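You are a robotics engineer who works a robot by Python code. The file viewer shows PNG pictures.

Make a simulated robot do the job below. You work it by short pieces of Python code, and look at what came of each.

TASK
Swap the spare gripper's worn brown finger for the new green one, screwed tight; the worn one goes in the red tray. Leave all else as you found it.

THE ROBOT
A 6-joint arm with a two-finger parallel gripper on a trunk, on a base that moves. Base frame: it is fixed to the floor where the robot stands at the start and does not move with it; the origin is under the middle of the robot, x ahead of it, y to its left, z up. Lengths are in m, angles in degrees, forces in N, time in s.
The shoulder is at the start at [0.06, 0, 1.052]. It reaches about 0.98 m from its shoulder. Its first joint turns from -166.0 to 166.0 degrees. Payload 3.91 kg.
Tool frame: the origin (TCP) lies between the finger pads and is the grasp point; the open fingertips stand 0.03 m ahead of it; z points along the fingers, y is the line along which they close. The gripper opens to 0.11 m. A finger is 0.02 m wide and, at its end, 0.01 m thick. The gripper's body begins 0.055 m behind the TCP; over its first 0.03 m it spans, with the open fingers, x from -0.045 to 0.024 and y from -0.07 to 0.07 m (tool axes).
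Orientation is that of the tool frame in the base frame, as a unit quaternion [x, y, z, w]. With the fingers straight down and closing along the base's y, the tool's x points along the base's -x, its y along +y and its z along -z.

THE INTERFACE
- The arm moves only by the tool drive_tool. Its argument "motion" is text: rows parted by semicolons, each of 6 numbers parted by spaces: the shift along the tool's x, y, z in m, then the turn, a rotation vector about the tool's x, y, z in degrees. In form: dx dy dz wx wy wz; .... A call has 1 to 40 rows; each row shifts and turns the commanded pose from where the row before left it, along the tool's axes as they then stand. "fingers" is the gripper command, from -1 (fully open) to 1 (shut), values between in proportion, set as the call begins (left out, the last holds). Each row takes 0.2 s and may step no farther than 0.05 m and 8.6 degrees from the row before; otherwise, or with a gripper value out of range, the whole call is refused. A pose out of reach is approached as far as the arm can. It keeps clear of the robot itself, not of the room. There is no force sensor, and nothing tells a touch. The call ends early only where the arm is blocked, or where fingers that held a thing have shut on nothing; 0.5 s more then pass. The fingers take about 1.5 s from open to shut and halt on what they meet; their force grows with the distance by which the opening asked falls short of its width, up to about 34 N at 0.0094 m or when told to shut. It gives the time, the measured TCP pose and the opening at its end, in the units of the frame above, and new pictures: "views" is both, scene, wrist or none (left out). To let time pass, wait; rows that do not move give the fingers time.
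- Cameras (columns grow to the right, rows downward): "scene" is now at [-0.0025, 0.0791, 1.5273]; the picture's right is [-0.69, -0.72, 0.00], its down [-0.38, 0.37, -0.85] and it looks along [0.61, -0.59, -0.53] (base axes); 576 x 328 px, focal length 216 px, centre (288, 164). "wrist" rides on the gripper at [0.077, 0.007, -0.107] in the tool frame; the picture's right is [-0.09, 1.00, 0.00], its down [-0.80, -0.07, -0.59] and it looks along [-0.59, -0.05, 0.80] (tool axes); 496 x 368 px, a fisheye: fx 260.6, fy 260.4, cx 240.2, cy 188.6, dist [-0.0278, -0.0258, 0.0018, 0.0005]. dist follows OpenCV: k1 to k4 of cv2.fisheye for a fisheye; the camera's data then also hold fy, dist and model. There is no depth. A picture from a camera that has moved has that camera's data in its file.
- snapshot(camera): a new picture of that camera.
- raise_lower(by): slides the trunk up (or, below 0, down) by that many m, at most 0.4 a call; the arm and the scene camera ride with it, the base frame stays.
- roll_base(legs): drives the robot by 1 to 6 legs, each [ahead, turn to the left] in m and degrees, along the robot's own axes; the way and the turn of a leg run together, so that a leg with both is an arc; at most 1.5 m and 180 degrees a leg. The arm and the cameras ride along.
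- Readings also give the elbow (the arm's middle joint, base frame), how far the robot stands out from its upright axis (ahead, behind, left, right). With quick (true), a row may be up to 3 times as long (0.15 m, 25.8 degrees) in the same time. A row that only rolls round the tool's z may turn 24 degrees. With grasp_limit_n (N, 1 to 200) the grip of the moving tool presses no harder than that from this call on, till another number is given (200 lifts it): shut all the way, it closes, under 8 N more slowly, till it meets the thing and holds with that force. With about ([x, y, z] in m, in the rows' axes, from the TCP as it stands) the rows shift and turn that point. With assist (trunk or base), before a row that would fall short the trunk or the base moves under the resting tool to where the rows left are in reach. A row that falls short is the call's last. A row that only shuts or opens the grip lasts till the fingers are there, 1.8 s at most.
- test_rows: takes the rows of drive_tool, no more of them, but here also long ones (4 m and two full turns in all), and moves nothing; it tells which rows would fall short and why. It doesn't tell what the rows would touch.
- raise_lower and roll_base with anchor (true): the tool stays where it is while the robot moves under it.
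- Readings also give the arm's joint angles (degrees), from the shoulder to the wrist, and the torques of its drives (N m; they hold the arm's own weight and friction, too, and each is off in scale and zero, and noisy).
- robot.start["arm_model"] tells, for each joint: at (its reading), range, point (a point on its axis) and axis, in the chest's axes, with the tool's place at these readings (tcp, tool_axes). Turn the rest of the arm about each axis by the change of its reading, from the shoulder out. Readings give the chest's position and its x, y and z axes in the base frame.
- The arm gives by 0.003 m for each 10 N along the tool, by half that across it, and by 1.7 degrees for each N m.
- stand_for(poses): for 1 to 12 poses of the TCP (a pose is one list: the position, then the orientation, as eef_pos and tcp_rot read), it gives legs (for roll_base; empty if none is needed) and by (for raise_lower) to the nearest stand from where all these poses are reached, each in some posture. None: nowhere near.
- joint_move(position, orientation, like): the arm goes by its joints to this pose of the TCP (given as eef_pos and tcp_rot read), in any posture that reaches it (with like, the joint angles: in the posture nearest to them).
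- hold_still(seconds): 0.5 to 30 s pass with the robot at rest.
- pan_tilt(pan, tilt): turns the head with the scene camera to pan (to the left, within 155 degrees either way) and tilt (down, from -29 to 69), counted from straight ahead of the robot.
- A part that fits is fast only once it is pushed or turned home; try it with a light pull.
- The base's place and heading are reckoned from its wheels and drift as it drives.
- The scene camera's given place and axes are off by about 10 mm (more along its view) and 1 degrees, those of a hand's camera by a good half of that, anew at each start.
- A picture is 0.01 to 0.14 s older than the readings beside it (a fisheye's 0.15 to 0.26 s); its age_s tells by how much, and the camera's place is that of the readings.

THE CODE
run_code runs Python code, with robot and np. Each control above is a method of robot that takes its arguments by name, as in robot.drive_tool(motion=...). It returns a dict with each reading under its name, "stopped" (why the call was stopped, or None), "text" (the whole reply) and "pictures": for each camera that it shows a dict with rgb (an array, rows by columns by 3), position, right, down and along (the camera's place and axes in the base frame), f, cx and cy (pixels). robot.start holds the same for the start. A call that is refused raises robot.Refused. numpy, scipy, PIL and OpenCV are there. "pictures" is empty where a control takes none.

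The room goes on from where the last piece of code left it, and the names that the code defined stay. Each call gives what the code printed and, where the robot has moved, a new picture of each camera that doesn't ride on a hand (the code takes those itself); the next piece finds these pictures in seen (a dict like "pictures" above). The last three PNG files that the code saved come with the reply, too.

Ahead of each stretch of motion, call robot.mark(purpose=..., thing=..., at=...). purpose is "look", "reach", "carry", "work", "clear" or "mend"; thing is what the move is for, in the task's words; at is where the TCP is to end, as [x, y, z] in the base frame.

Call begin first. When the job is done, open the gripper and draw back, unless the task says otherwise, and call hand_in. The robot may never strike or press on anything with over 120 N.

Request:
begin()

```text
The code runs in /workdir/runs/start0.
clock: 0.0
eef_pos: [0.3302, -0.3464, 1.1999]
tcp_rot: [0.001, 1.0, 0.0, 0.0]
gripper_width: 0.11
joint angles: [52.2, 4.6, 0.0, 97.9, 0.0, 77.5, -52.2]
joint torques: [0.36, -11.7, 0.33, -8.24, 0.07, -0.07, 0.02]
elbow: [0.1028, -0.0555, 1.4493]
trunk travel left (down, up): [-0.477, 0.133]
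robot x, y, heading: [-0.0029, 0.0013, -0.2]
stands out: [0.384, 0.26, 0.263, 0.417]
chest position: [0.0004, 0.0002, 1.0514]
chest axes: [[1.0, 0.0, 0.0], [0.0, 1.0, 0.0], [0.0, 0.0, 1.0]]
head pan, tilt: [-43.8, 31.9]
at 0 s; pictures: scene
```

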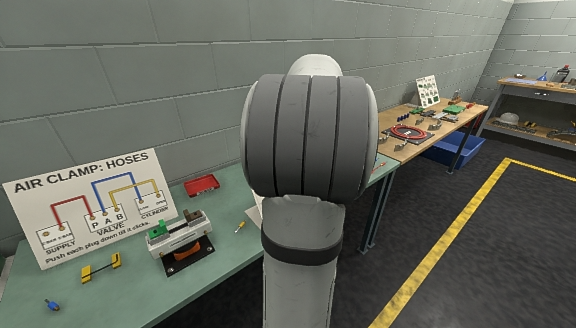

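```python
import numpy as np, cv2
from PIL import Image
print(robot.start.keys())
print(robot.start['text'])
print(robot.start['arm_model'])
s=robot.snapshot(camera='scene'); w=robot.snapshot(camera='wrist')
print(s['text']);print(w['text'])
S=s['pictures']['scene'];W=w['pictures']['wrist']
print({k:v for k,v in S.items() if k!='rgb'});print({k:v for k,v in W.items() if k!='rgb'})
Image.fromarray(S['rgb']).resize((1728,984),Image.LANCZOS).save('s.png')
Image.fromarray(W['rgb']).resize((992,736),Image.LANCZOS).save('w.png')
```

```text
dict_keys(['stopped', 'text', 'clock', 'eef_pos', 'tcp_rot', 'gripper_width', 'joint angles', 'joint torques', 'elbow', 'trunk travel left (down, up)', 'robot x, y, heading', 'stands out', 'chest position', 'chest axes', 'head pan, tilt', 'pictures', 'arm_model'])
clock: 0.0
eef_pos: [0.3302, -0.3464, 1.1999]
tcp_rot: [0.001, 1.0, 0.0, 0.0]
gripper_width: 0.11
joint angles: [52.2, 4.6, 0.0, 97.9, 0.0, 77.5, -52.2]
joint torques: [0.36, -11.7, 0.33, -8.24, 0.07, -0.07, 0.02]
elbow: [0.1028, -0.0555, 1.4493]
trunk travel left (down, up): [-0.477, 0.133]
robot x, y, heading: [-0.0029, 0.0013, -0.2]
stands out: [0.384, 0.26, 0.263, 0.417]
chest position: [0.0004, 0.0002, 1.0514]
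chest axes: [[1.0, 0.0, 0.0], [0.0, 1.0, 0.0], [0.0, 0.0, 1.0]]
head pan, tilt: [-43.8, 31.9]
{'at': [52.18, 4.58, 0.0, 97.93, -0.01, 77.48, -52.17], 'range': [[-164.0, 164.0], [-84.0, 118.0], [0.0, 0.0], [2.0, 147.0], [-164.0, 164.0], [-115.0, 115.0], [-172.0, 172.0]], 'point': [[0.06, 0.0, -0.1598], [0.06, 0.0, 0.0002], [0.0658, -0.0076, 0.1198], [0.1026, -0.055, 0.3959], [0.1785, -0.1528, 0.4071], [0.3292, -0.3468, 0.3526], [0.3292, -0.3468, 0.2826]], 'axis': [[0.0, 0.0, -1.0], [0.7899, 0.6132, 0.0], [0.0, 0.0, 0.0], [0.7899, 0.6132, 0.0], [0.5986, -0.7712, -0.2166], [0.7899, 0.6132, -0.0001], [0.0, -0.0001, -1.0]], 'slides': [False, False, False, False, False, False, False], 'tcp': [0.3292, -0.3468, 0.1476], 'tool_axes': [[-1.0, 0.0001, 0.0], [0.0001, 1.0, -0.0001], [0.0, -0.0001, -1.0]]}
taken
taken
{'position': array([-0.0025,  0.0791,  1.5273]), 'right': array([-0.6918, -0.7221,  0.    ]), 'down': array([-0.3811,  0.3651, -0.8494]), 'along': array([ 0.6134, -0.5876, -0.5277]), 'f': 216.5, 'cx': 288.0, 'cy': 164.0, 'age_s': 0.12}
{'position': array([ 0.2524, -0.3384,  1.3068]), 'right': array([ 0.0881,  0.9961, -0.0021]), 'down': array([ 0.8017, -0.0696,  0.5937]), 'along': array([ 0.5911, -0.0539, -0.8047]), 'f': 260.6, 'cx': 240.2, 'cy': 188.6, 'fy': 260.4, 'dist': array([-0.0278, -0.0258,  0.0018,  0.0005]), 'model': 'fisheye', 'age_s': 0.19}
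at 0 s; pictures: s.png, w.png
```

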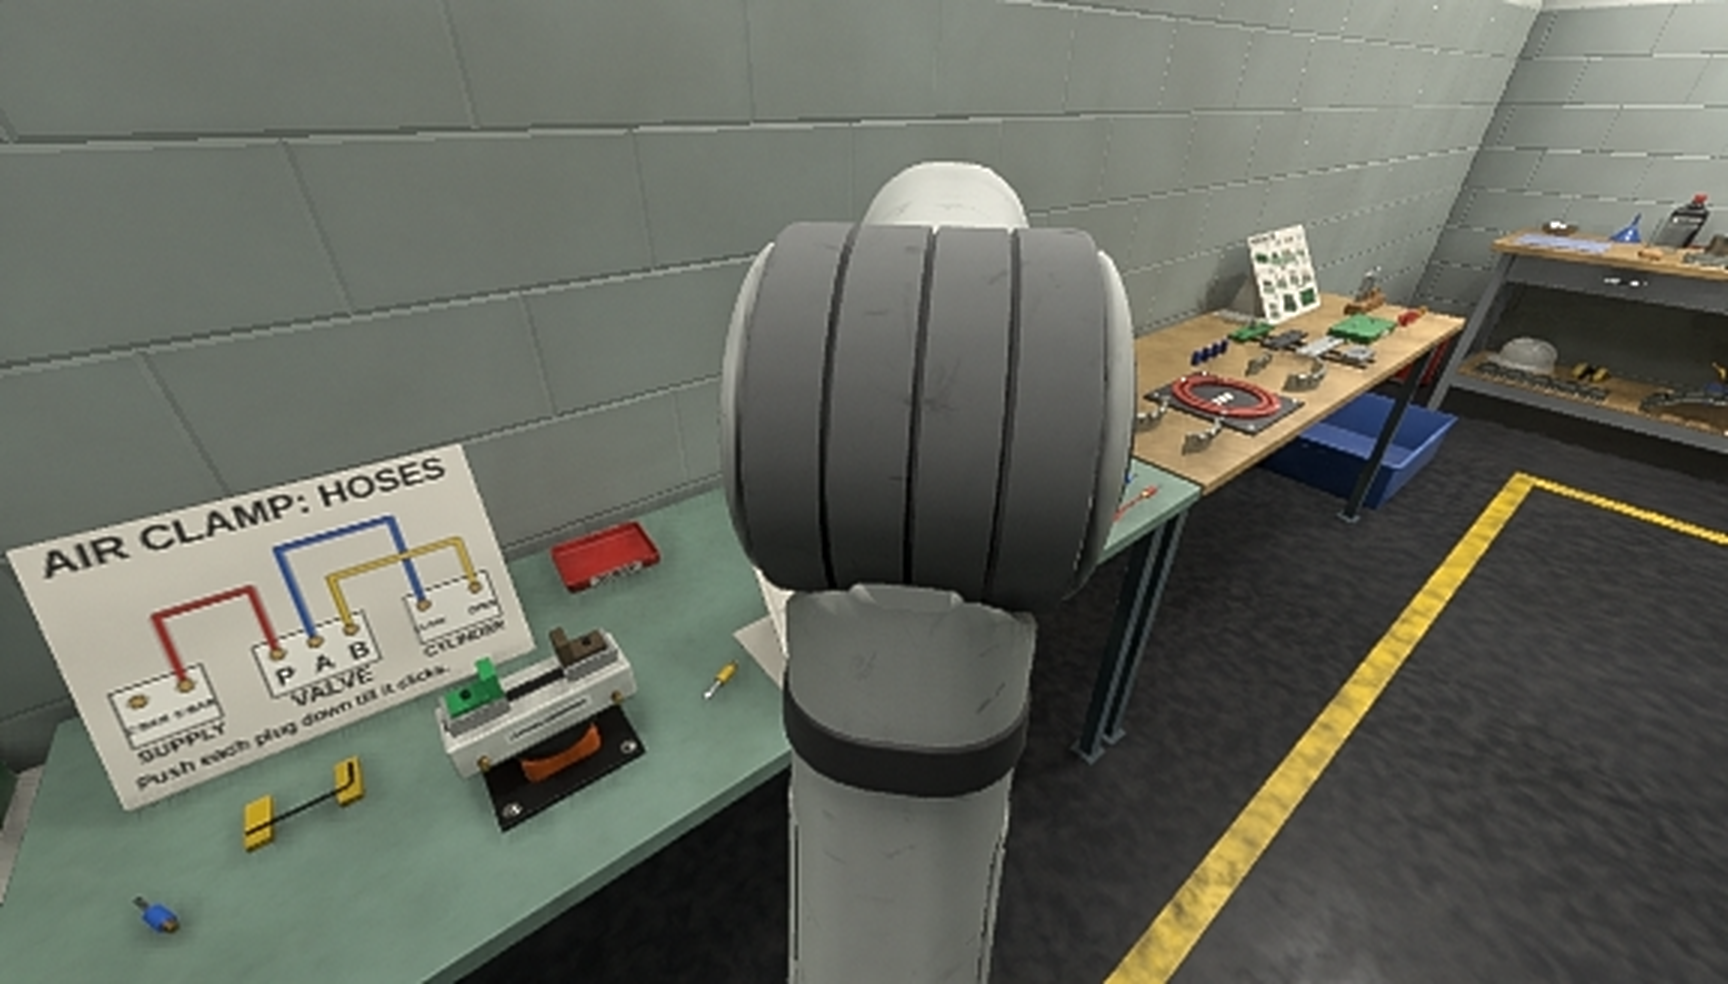

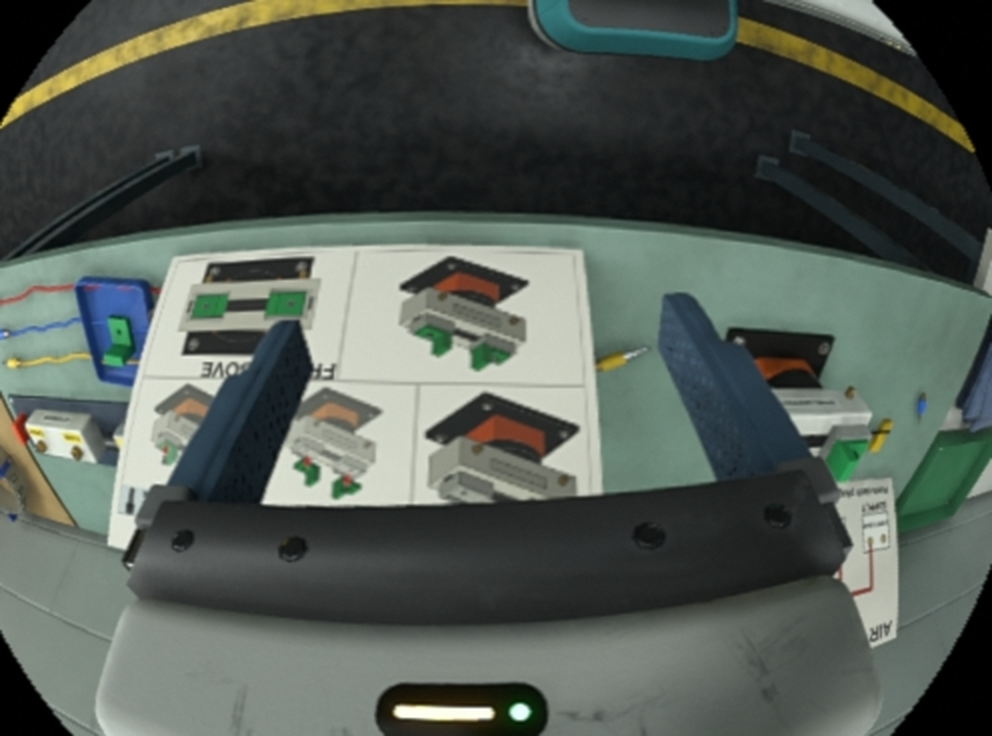

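```python
def crop(P,box,k,fn,rot=False):
    im=Image.fromarray(P['rgb'] if isinstance(P,dict) else P).crop(box)
    im=im.resize((im.width*k,im.height*k),Image.BICUBIC)
    if rot: im=im.rotate(180)
    im.save(fn)
def avg(cam,n=8):
    ps=[robot.snapshot(camera=cam)['pictures'][cam] for i in range(n)]
    P=dict(ps[-1]); P['rgb']=np.mean([p['rgb'].astype(float) for p in ps],0).round().astype(np.uint8)
    print('diff',np.abs(ps[0]['rgb'].astype(float)-ps[-1]['rgb']).mean())
    return P
S0=avg('scene');W0=avg('wrist')
crop(S0,(130,185,270,285),10,'a.png')
crop(W0,(20,110,320,290),5,'b.png',True)
crop(S0,(30,235,140,325),10,'c.png')
```

```text
diff 0.8083590927055104
diff 10.987207442145863
at 0 s; pictures: a.png, b.png, c.png
```

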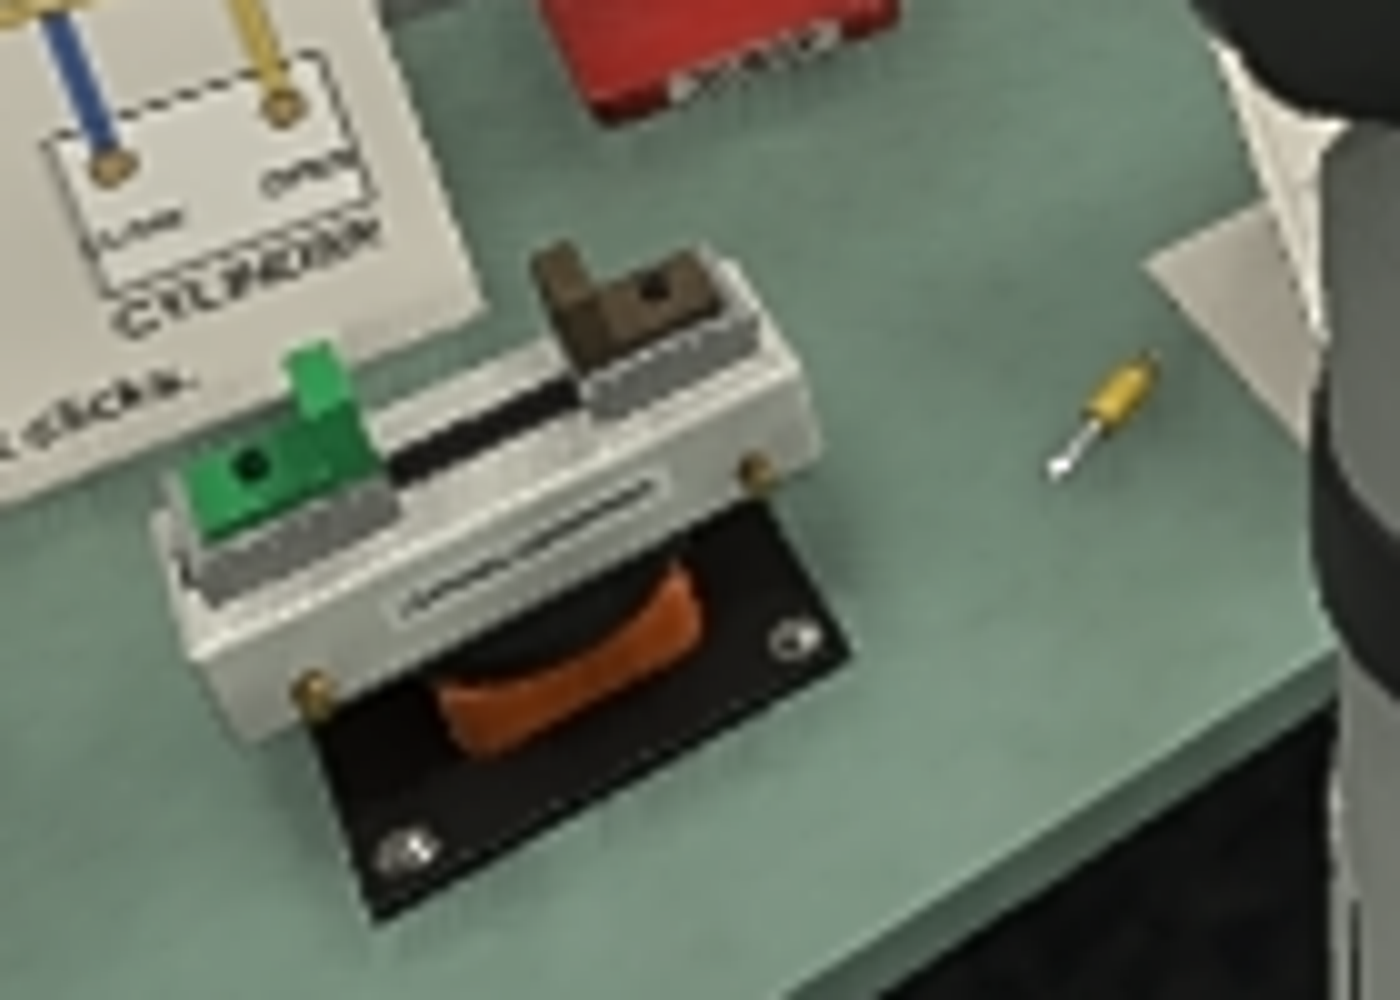

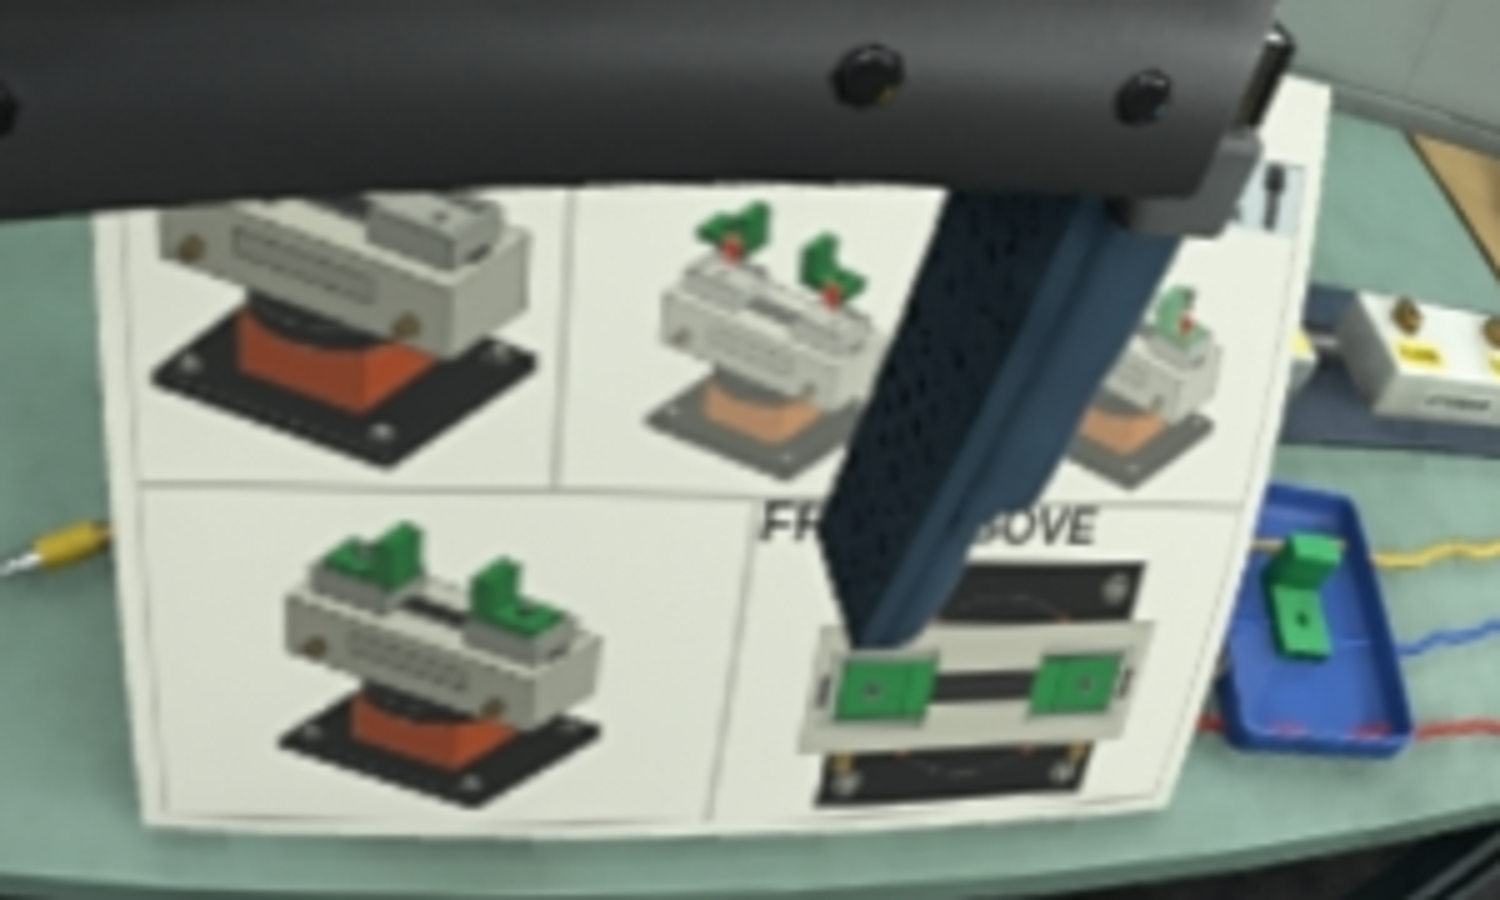

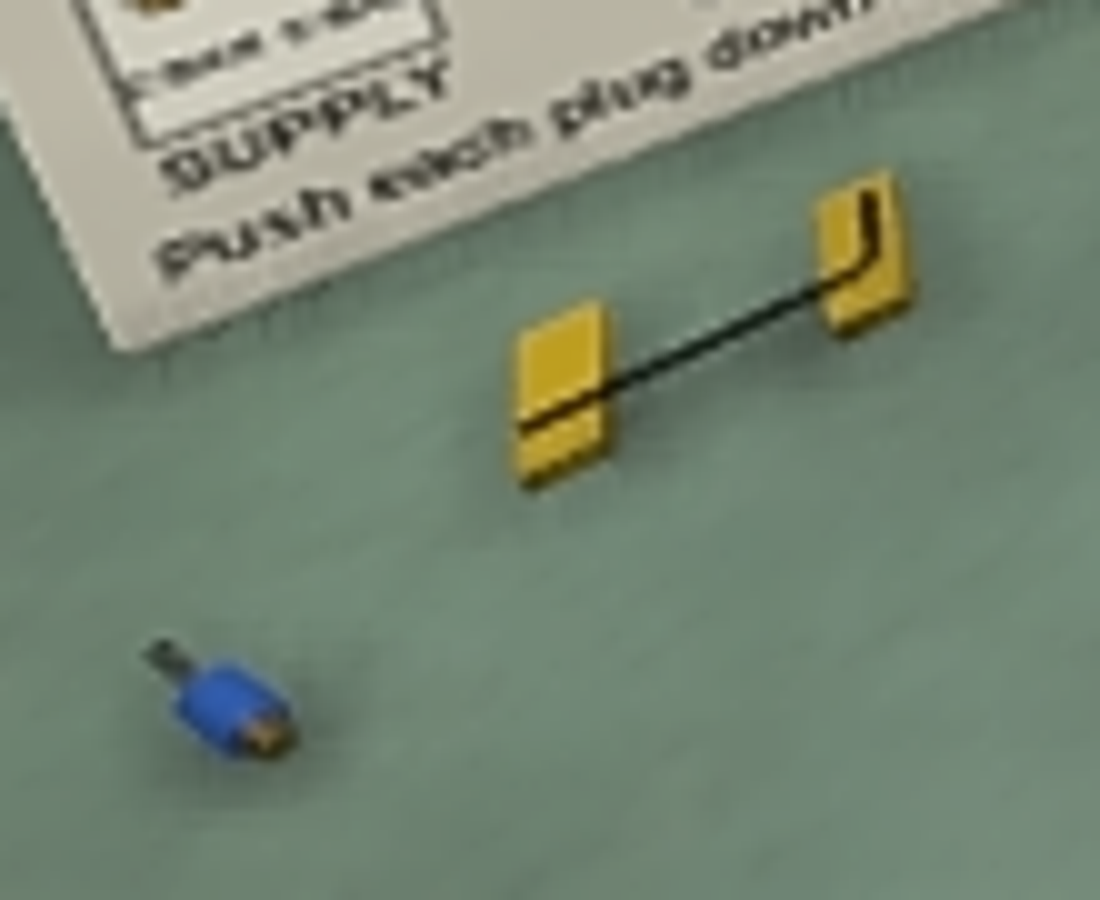

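```python
from scipy.spatial.transform import Rotation as Rot
def Rc(P): return np.array([P['right'],P['down'],P['along']]).T
def ray(P,u,v):
    if 'dist' in P:
        x=(u-P['cx'])/P['f'];y=(v-P['cy'])/P['fy'];rd=np.hypot(x,y);k=P['dist'];t=rd
        for i in range(30): t=rd/(1+k[0]*t**2+k[1]*t**4+k[2]*t**6+k[3]*t**8)
        d=np.array([np.sin(t)*x/max(rd,1e-9),np.sin(t)*y/max(rd,1e-9),np.cos(t)])
    else:
        d=np.array([(u-P['cx'])/P['f'],(v-P['cy'])/P['f'],1]);d/=np.linalg.norm(d)
    return np.array(P['position']),Rc(P)@d
def proj(P,X):
    c=(np.atleast_2d(X)-P['position'])@Rc(P)
    if 'dist' in P:
        r=np.hypot(c[:,0],c[:,1]);t=np.arctan2(r,c[:,2]);k=P['dist']
        td=t*(1+k[0]*t**2+k[1]*t**4+k[2]*t**6+k[3]*t**8)
        o=np.c_[P['cx']+P['f']*td*c[:,0]/r,P['cy']+P['fy']*td*c[:,1]/r]
    else: o=np.c_[P['cx']+P['f']*c[:,0]/c[:,2],P['cy']+P['f']*c[:,1]/c[:,2]]
    return o if np.ndim(X)>1 else o[0]
def onz(P,u,v,z):
    o,d=ray(P,u,v);return o+d*(z-o[2])/d[2]
def tri(obs):
    A=np.zeros((3,3));b=np.zeros(3)
    for P,u,v in obs:
        o,d=ray(P,u,v);M=np.eye(3)-np.outer(d,d);A+=M;b+=M@o
    X=np.linalg.solve(A,b)
    return X,[np.round(proj(P,X)-[u,v],1) for P,u,v in obs]
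np.set_printoptions(precision=4,suppress=True)
print(tri([(S0,235.7,231.6),(W0,321,175.5)]))
print(tri([(S0,167.7,277.3),(W0,417,167)]))
print(tri([(S0,215.2,250.8),(W0,364,164)]))
print(tri([(S0,53,305.6),(W0,461,202.5)]))
crop(W0,(330,140,496,290),8,'a.png',True)
crop(W0,(20,125,100,205),12,'b.png',True)
```

```text
(array([ 0.5809, -0.1844,  0.8294]), [array([-0.1, -0.2]), array([-0. , -0.4])])
(array([0.5655, 0.0826, 0.8382]), [array([-0.3, -0.4]), array([-0.1, -0.7])])
(array([ 0.5547, -0.08  ,  0.8313]), [array([-0.2, -0.3]), array([-0.1, -0.5])])
(array([0.7094, 0.3558, 0.8417]), [array([-0.7, -1.3]), array([-0.1, -1.3])])
at 0 s; pictures: a.png, b.png
```

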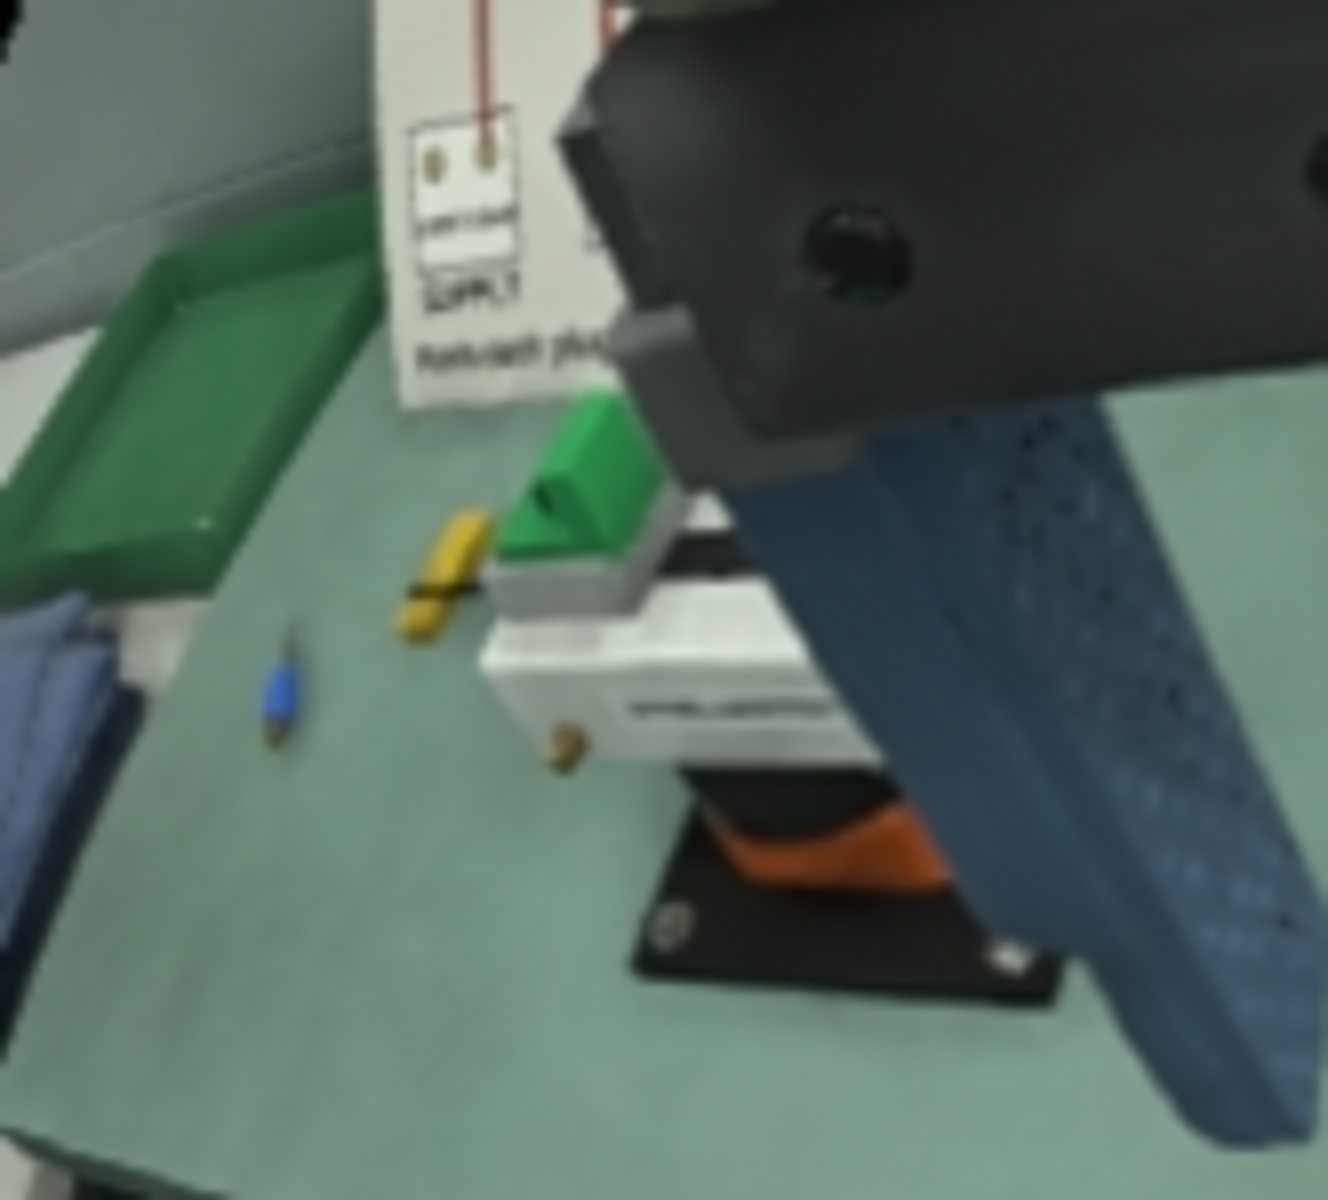

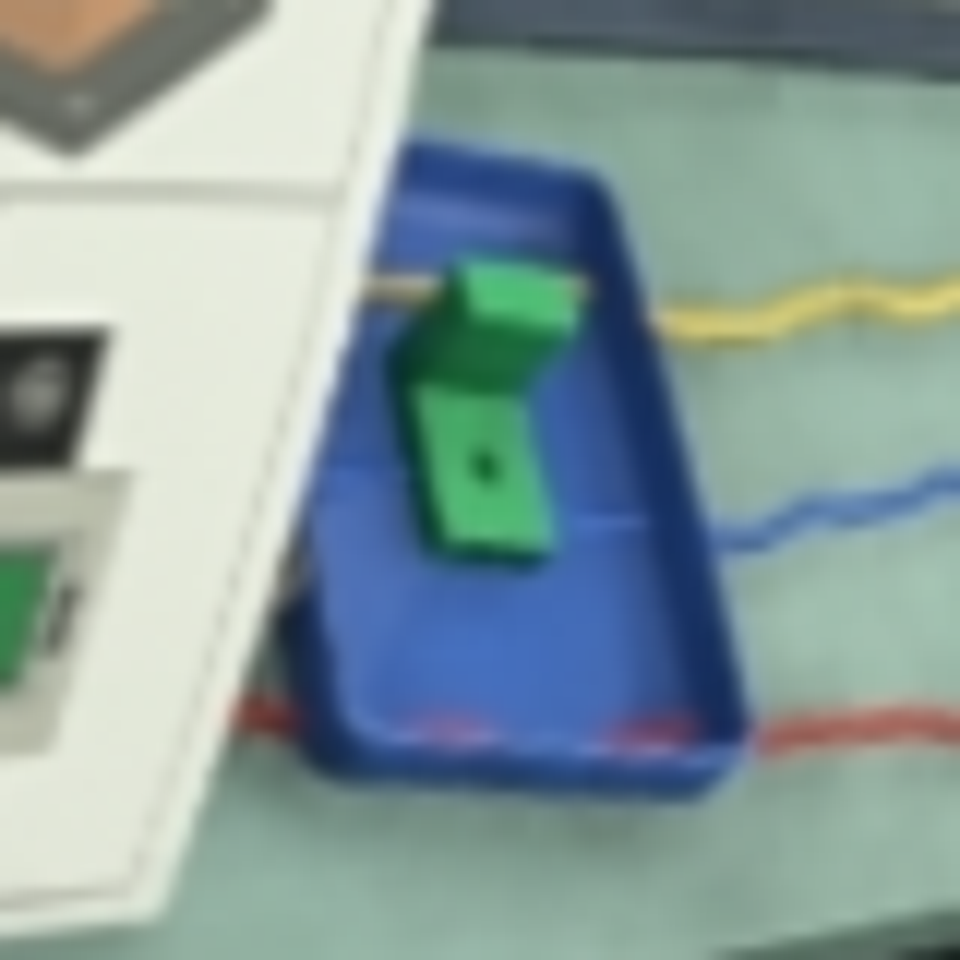

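```python
zb=0.827
for n,(u,v),z in [('key end',(82,278),zb+.02),('key bend',(117,261.5),zb+.02),('key short',(117,254),zb+.02),('red tray',(202,186),zb+.01),('edge',(150,324),zb),('edge',(261,251),zb),('card L',(42,270),zb),('card R',(178,216),zb),('poster foot',(244.4,211.6),zb)]:
    print(n,onz(S0,u,v,z))
for n,(u,v),z in [('green hole',(59.5,166),zb+.015),('poster BL',(291,125),zb),('poster BR',(86,129),zb),('edge',(240,110),zb),('tray',(38,141),zb+.02),('tray',(50,190),zb+.02)]:
    print(n,onz(W0,u,v,z))
print(tri([(S0,155.2,231.6),(W0,496-545/8,290-492/8)]))
print(tri([(S0,161.3,254.3),(W0,496-565/8,290-748/8)]))
for z in (0.93,0.95,0.97): print(onz(S0,195.5,214,z),onz(S0,155.2,231.6,z))
```

```text
key end [0.7448 0.2827 0.847 ]
key bend [0.7361 0.1891 0.847 ]
key short [0.7709 0.183  0.847 ]
red tray [ 0.9525 -0.2173  0.837 ]
edge [0.4658 0.1655 0.827 ]
edge [ 0.4379 -0.2036  0.827 ]
card L [0.8977 0.3846 0.827 ]
card R [ 0.8334 -0.0482  0.827 ]
poster foot [ 0.6532 -0.2756  0.827 ]
green hole [ 0.4826 -0.8221  0.842 ]
poster BL [ 0.4562 -0.2555  0.827 ]
poster BR [ 0.4076 -0.7034  0.827 ]
edge [ 0.4175 -0.3544  0.827 ]
tray [ 0.3983 -0.8614  0.847 ]
tray [ 0.5489 -0.9009  0.847 ]
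(array([0.6368, 0.0577, 0.9811]), [array([-0.6, -1.2]), array([-0.1, -1.8])])
(array([0.5956, 0.0704, 0.9177]), [array([-0.5, -0.8]), array([-0.2, -1.3])])
[ 0.6749 -0.0816  0.93  ] [0.6896 0.056  0.93  ]
[ 0.6522 -0.0762  0.95  ] [0.6664 0.0568 0.95  ]
[ 0.6296 -0.0708  0.97  ] [0.6432 0.0575 0.97  ]
at 0 s; pictures: none, as the robot has not moved
```

```python
AM=robot.start['arm_model']
q0=np.array(AM['at']);PT=np.array(AM['point']);AX=np.array(AM['axis']);QR=np.array(AM['range'])
def fk(q,chest=np.array([0.0004,0.0002,1.0514]),CR=np.eye(3)):
    R=np.eye(3);t=np.zeros(3);pts=[]
    for i in range(7):
        pts.append(CR@(R@PT[i]+t)+chest)
        if i==2: continue
        Ri=Rot.from_rotvec(AX[i]/np.linalg.norm(AX[i])*np.radians(q[i]-q0[i])).as_matrix()
        t=R@(PT[i]-Ri@PT[i])+t;R=R@Ri
    return CR@(R@np.array(AM['tcp'])+t)+chest,CR@R@np.array(AM['tool_axes']).T,pts
from scipy.optimize import least_squares
def ik(p,R,qi,chest=np.array([0.0004,0.0002,1.0514]),CR=np.eye(3)):
    idx=[0,1,3,4,5,6]
    def f(x):
        q=np.zeros(7);q[idx]=x;pp,RR,_=fk(q,chest,CR)
        return np.r_[(pp-p)*5,Rot.from_matrix(RR@R.T).as_rotvec()]
    r=least_squares(f,np.array(qi,float)[idx]);q=np.zeros(7);q[idx]=r.x
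    return q,np.linalg.norm(r.fun)
BL=np.array([0.4562,-0.2555,0.827]);BR=np.array([0.4076,-0.7034,0.827]);e=(BL-BR)/np.linalg.norm(BL-BR)
o,d=ray(W0,54,272.4);t=((BR-o)@e)/(d@e);print('top right',o+t*d,'top left',o+t*d+BL-BR)
CL=np.array([0.8977,0.3846,0.827]);CRr=np.array([0.8334,-0.0482,0.827]);e=(CL-CRr)/np.linalg.norm(CL-CRr)
o,d=ray(S0,153.5,148);t=((CRr-o)@e)/(d@e);print('card top right',o+t*d)
o,d=ray(S0,2.5,183);t=((CL-o)@e)/(d@e);print('card top left',o+t*d)
for uv in [(184,183),(213,174),(220,186),(190,195)]: print(onz(S0,*uv,0.845))
RD=np.diag([-1.,1,-1])
def Rz(a): return Rot.from_euler('z',a,degrees=True).as_matrix()
def Ry(a): return Rot.from_euler('y',a,degrees=True).as_matrix()
def Rx(a): return Rot.from_euler('x',a,degrees=True).as_matrix()
def quat(R): return list(Rot.from_matrix(R).as_quat())
for p in ([0.74,0.23,0.87],[0.95,-0.217,0.88],[0.5,-0.82,0.88],[0.625,-0.07,1.05]):
    print(p,robot.stand_for(poses=[p+quat(RD)])['text'])
import inspect
print([m for m in dir(robot) if not m.startswith('_')])
```

```text
top right [ 0.5679 -0.7208  1.1035] top left [ 0.6165 -0.2729  1.1035]
card top right [0.487  0.0033 1.3149]
card top left [1.0575 0.3609 1.0995]
[ 1.031  -0.1573  0.845 ]
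[ 1.003  -0.3067  0.845 ]
[ 0.8775 -0.2806  0.845 ]
[ 0.9138 -0.1399  0.845 ]
[0.74, 0.23, 0.87] legs: [[0.15, 0.0]]
by: 0.0
[0.95, -0.217, 0.88] legs: [[0.0, -14.0], [0.3092, 0.0], [0.0, 14.0]]
by: 0.1
[0.5, -0.82, 0.88] legs: [[0.0, -63.4], [0.3354, 0.0], [0.0, 63.4]]
by: 0.0
[0.625, -0.07, 1.05] legs: []
by: 0.0
['Refused', 'start']
at 0 s; pictures: scene
```

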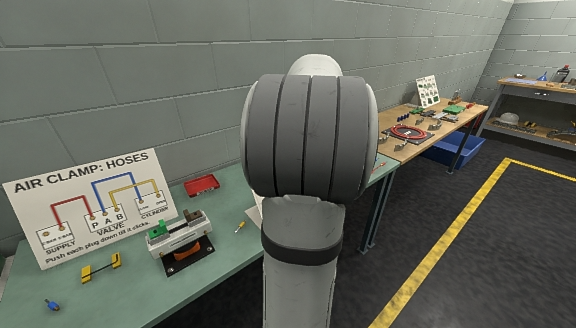

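```python
robot.mark(purpose='look',thing='spare gripper and hex key',at=[0.33,-0.346,1.2])
r=robot.pan_tilt(pan=-5,tilt=55);print(r['text'])
S1=avg('scene',4)
Image.fromarray(S1['rgb']).resize((1728,984),Image.LANCZOS).save('s.png')
```

```text
clock: 1.4
eef_pos: [0.3302, -0.3464, 1.1999]
tcp_rot: [0.001, 1.0, 0.0, 0.0]
gripper_width: 0.11
joint angles: [52.2, 4.6, 0.0, 97.9, 0.0, 77.5, -52.2]
joint torques: [-0.25, -11.74, 0.51, -8.4, 0.09, -0.07, 0.08]
elbow: [0.1028, -0.0555, 1.4493]
trunk travel left (down, up): [-0.477, 0.133]
robot x, y, heading: [-0.0029, 0.0013, -0.2]
stands out: [0.384, 0.26, 0.263, 0.417]
chest position: [0.0004, 0.0002, 1.0514]
chest axes: [[1.0, 0.0, 0.0], [0.0, 1.0, 0.0], [0.0, 0.0, 1.0]]
head pan, tilt: [-5.0, 55.0]
diff 0.8109244438798555
at 1 s; pictures: scene, s.png
```

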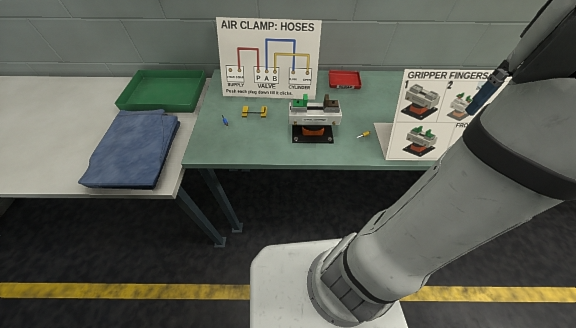

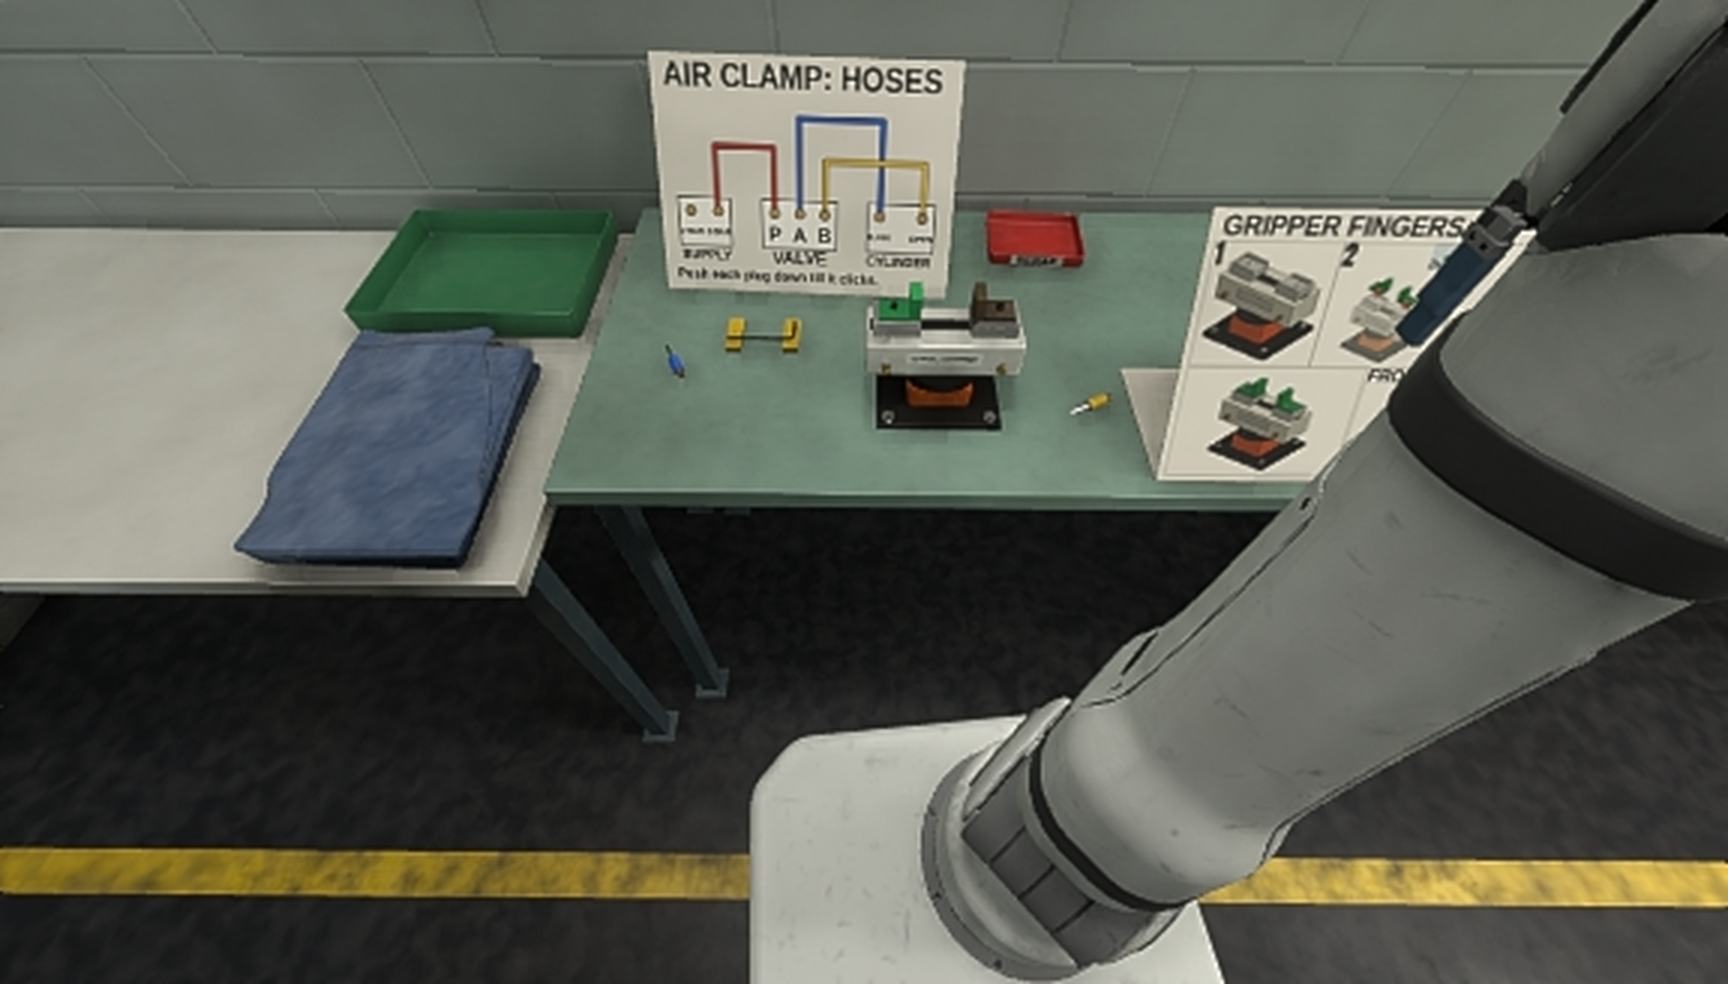

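```python
print(S1['position'])
for uv in [(266,246),(340,238),(250,265),(250,326),(405,320)]: print('deck',onz(S1,*uv,0.89))
for uv in [(182,163.5),(420,165.5),(215,70),(400,70.5)]: print('bench',onz(S1,*uv,zb))
print('other table',onz(S1,175,194,0.78), 'legs',onz(S1,220,243,0),onz(S1,237,228,0))
for uv in [(329,70),(360,71),(361,84.5),(329,84)]: print('red',onz(S1,*uv,zb+.025))
for uv in [(222.5,96),(315,99)]: print('card',onz(S1,*uv,zb))
crop(S1,(235,85,355,150),12,'a.png')
crop(S1,(380,60,510,165),10,'b.png')
```

```text
[0.004  0.143  1.4898]
deck [0.1612 0.1884 0.89  ]
deck [ 0.1648 -0.0134  0.89  ]
deck [0.1179 0.2303 0.89  ]
deck [-0.0073  0.2286  0.89  ]
deck [-0.0266 -0.1183  0.89  ]
bench [0.5035 0.498  0.827 ]
bench [ 0.4175 -0.3859  0.827 ]
bench [1.1153 0.4401 0.827 ]
bench [ 1.0246 -0.5484  0.827 ]
other table [0.4022 0.5223 0.78  ] legs [0.4405 0.5618 0.    ] [0.533  0.4533 0.    ]
red [ 1.0223 -0.1583  0.852 ]
red [ 0.9996 -0.3155  0.852 ]
red [ 0.8872 -0.2887  0.852 ]
red [ 0.9046 -0.1351  0.852 ]
card [0.8905 0.3811 0.827 ]
card [ 0.8301 -0.0571  0.827 ]
at 1 s; pictures: a.png, b.png
```

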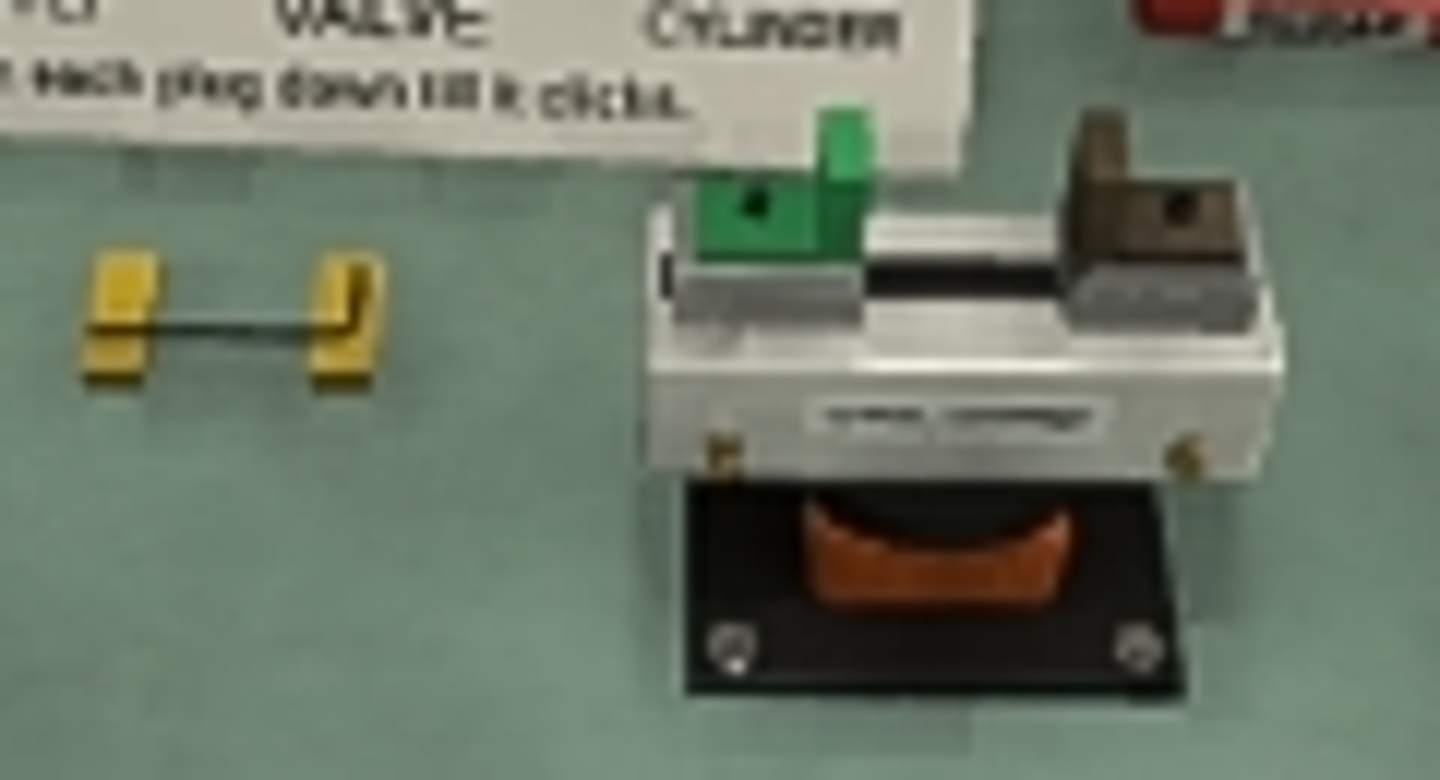

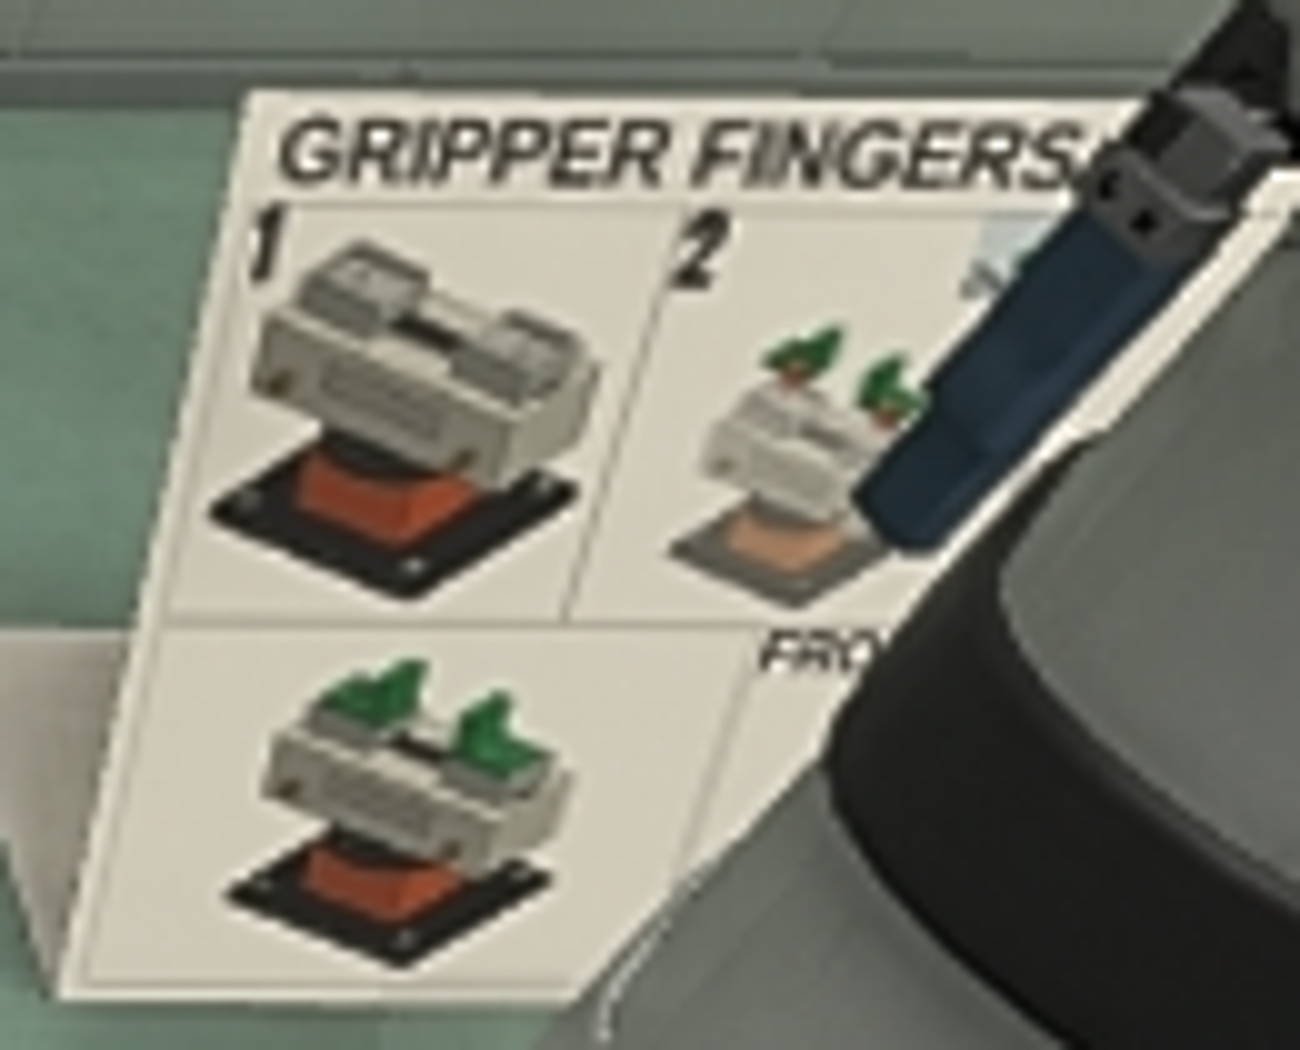

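```python
from scipy.spatial.transform import Slerp
from scipy.ndimage import gaussian_filter1d
class St: pass
st=St();st.r=r;st.p=np.array(r['eef_pos']);st.R=Rot.from_quat(r['tcp_rot']).as_matrix()
def meas(r=None):
    r=r or st.r
    return np.array(r['eef_pos']),Rot.from_quat(r['tcp_rot']).as_matrix()
def sync(r=None):
    if r is not None: st.r=r
    st.p,st.R=meas()
def plan(wps,v=0.04,w=7.5,p0=None,R0=None,ease=True,blend=0.6):
    P=[st.p if p0 is None else p0];Rs=[st.R if R0 is None else R0]
    for p,R in wps: P.append(np.array(p,float));Rs.append(Rs[-1] if R is None else R)
    T=[0]
    for i in range(1,len(P)):
        T.append(T[-1]+max(np.linalg.norm(P[i]-P[i-1])/v,np.degrees(Rot.from_matrix(Rs[i]@Rs[i-1].T).magnitude())/w,1e-3))
    T=np.array(T);L=T[-1];sl=Slerp(T,Rot.from_matrix(Rs));P=np.array(P)
    if ease and L>1.5:
        n=int(np.ceil(L+1));wt=np.ones(n);wt[0]=wt[-1]=0.5
    else: wt=np.ones(int(np.ceil(L)))
    ts=np.clip(np.cumsum(wt)/wt.sum()*L,0,L);out=[]
    for t in ts:
        h=min(blend*2,t,L-t);tt=np.linspace(t-h,t+h,9)
        out.append((np.array([np.interp(tt,T,P[:,k]).mean() for k in range(3)]),sl(t).as_matrix()))
    return out
def rows(poses,p0=None,R0=None):
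    p=st.p if p0 is None else p0;R=st.R if R0 is None else R0;o=[]
    for q,Q in poses:
        o.append(' '.join('%.6f'%x for x in np.r_[R.T@(q-p),np.degrees(Rot.from_matrix(R.T@Q).as_rotvec())]));p,R=q,Q
    return '; '.join(o)
def rep():
    r=st.r;p,R=meas()
    print('t',r['clock'],'p',p,'err mm',np.round((p-st.p)*1e3,1),'rot',np.round(np.degrees(Rot.from_matrix(R@st.R.T).as_rotvec()),2),'w',r['gripper_width'],'stop',r['stopped'])
    print('   q',r['joint angles'],'tq',r['joint torques'],'chest',r['chest position'])
def run(poses,quiet=False,**kw):
    for i in range(0,len(poses),40):
        ch=poses[i:i+40]
        st.r=robot.drive_tool(motion=rows(ch),**kw);st.p,st.R=ch[-1]
        if st.r['stopped']: print('STOPPED',st.r['text']);break
    if not quiet: rep()
    return st.r
def go(wps,v=0.04,w=7.5,blend=0.6,**kw): return run(plan(wps,v,w,blend=blend),**kw)
def fw(width): return float(np.clip(1-2*width/0.11,-1,1))
def grip(f,**kw): return run([(st.p,st.R)],fingers=f,**kw)
def chest():
    return np.array(st.r['chest position']),np.array(st.r['chest axes']).T
def check(poses,q=None,ch=None,show=False):
    q=st.r['joint angles'] if q is None else q;ch=ch or chest();Q=[];E=0
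    for p,R in poses:
        q,e=ik(p,R,q,*ch);Q.append(q);E=max(E,e)
        if show: print(np.round(q),round(e,4))
    Q=np.array(Q);m=np.minimum(Q-QR[:,0],QR[:,1]-Q).min(0);m[2]=99
    print('ik err %.4f'%E,'margin',np.round(m),'last',np.round(Q[-1]),'maxstep',np.round(np.abs(np.diff(Q,axis=0)).max(),1) if len(Q)>1 else 0);return Q
V={}
def avg(cam,n=10):
    ps=[robot.snapshot(camera=cam)['pictures'][cam] for i in range(n+2)][2:]
    P=dict(ps[-1]);P['f32']=np.mean([p['rgb'].astype(np.float32) for p in ps],0);P['rgb']=P['f32'].round().astype(np.uint8)
    P['tp'],P['tR']=meas();P['cp'],P['cR']=st.p.copy(),st.R.copy();P['r']={k:v for k,v in st.r.items() if k!='pictures'}
    return P
def look(name,n=12,save=True):
    V[name]=P=avg('wrist',n)
    if save: Image.fromarray(P['rgb']).resize((1488,1104),Image.BICUBIC).save('w.png')
    return P
robot.mark(purpose='reach',thing='hex key (passing over the spare gripper)',at=[0.58,-0.12,1.09])
ps=plan([([0.48,-0.16,1.19],RD),([0.58,-0.12,1.09],RD)]);check(ps)
run(ps);look('a1');
```

```text
ik err 0.0000 margin [114.  87.  99.  47. 164.  38. 122.] last [ 13.  21.   0.  93.  -0.  66. -13.] maxstep 5.2
t 4.1 p [ 0.58   -0.1195  1.0894] err mm [ 0.   0.5 -0.6] rot [ 0.    0.11 -0.11] w 0.11 stop None
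   q [13.0, 21.3, 0.0, 92.7, -0.1, 66.1, -13.0] tq [0.71, -17.04, 0.64, -7.89, 0.13, -0.17, -0.04] chest [0.0004, 0.0002, 1.0514]
at 4 s; pictures: scene, w.png
```

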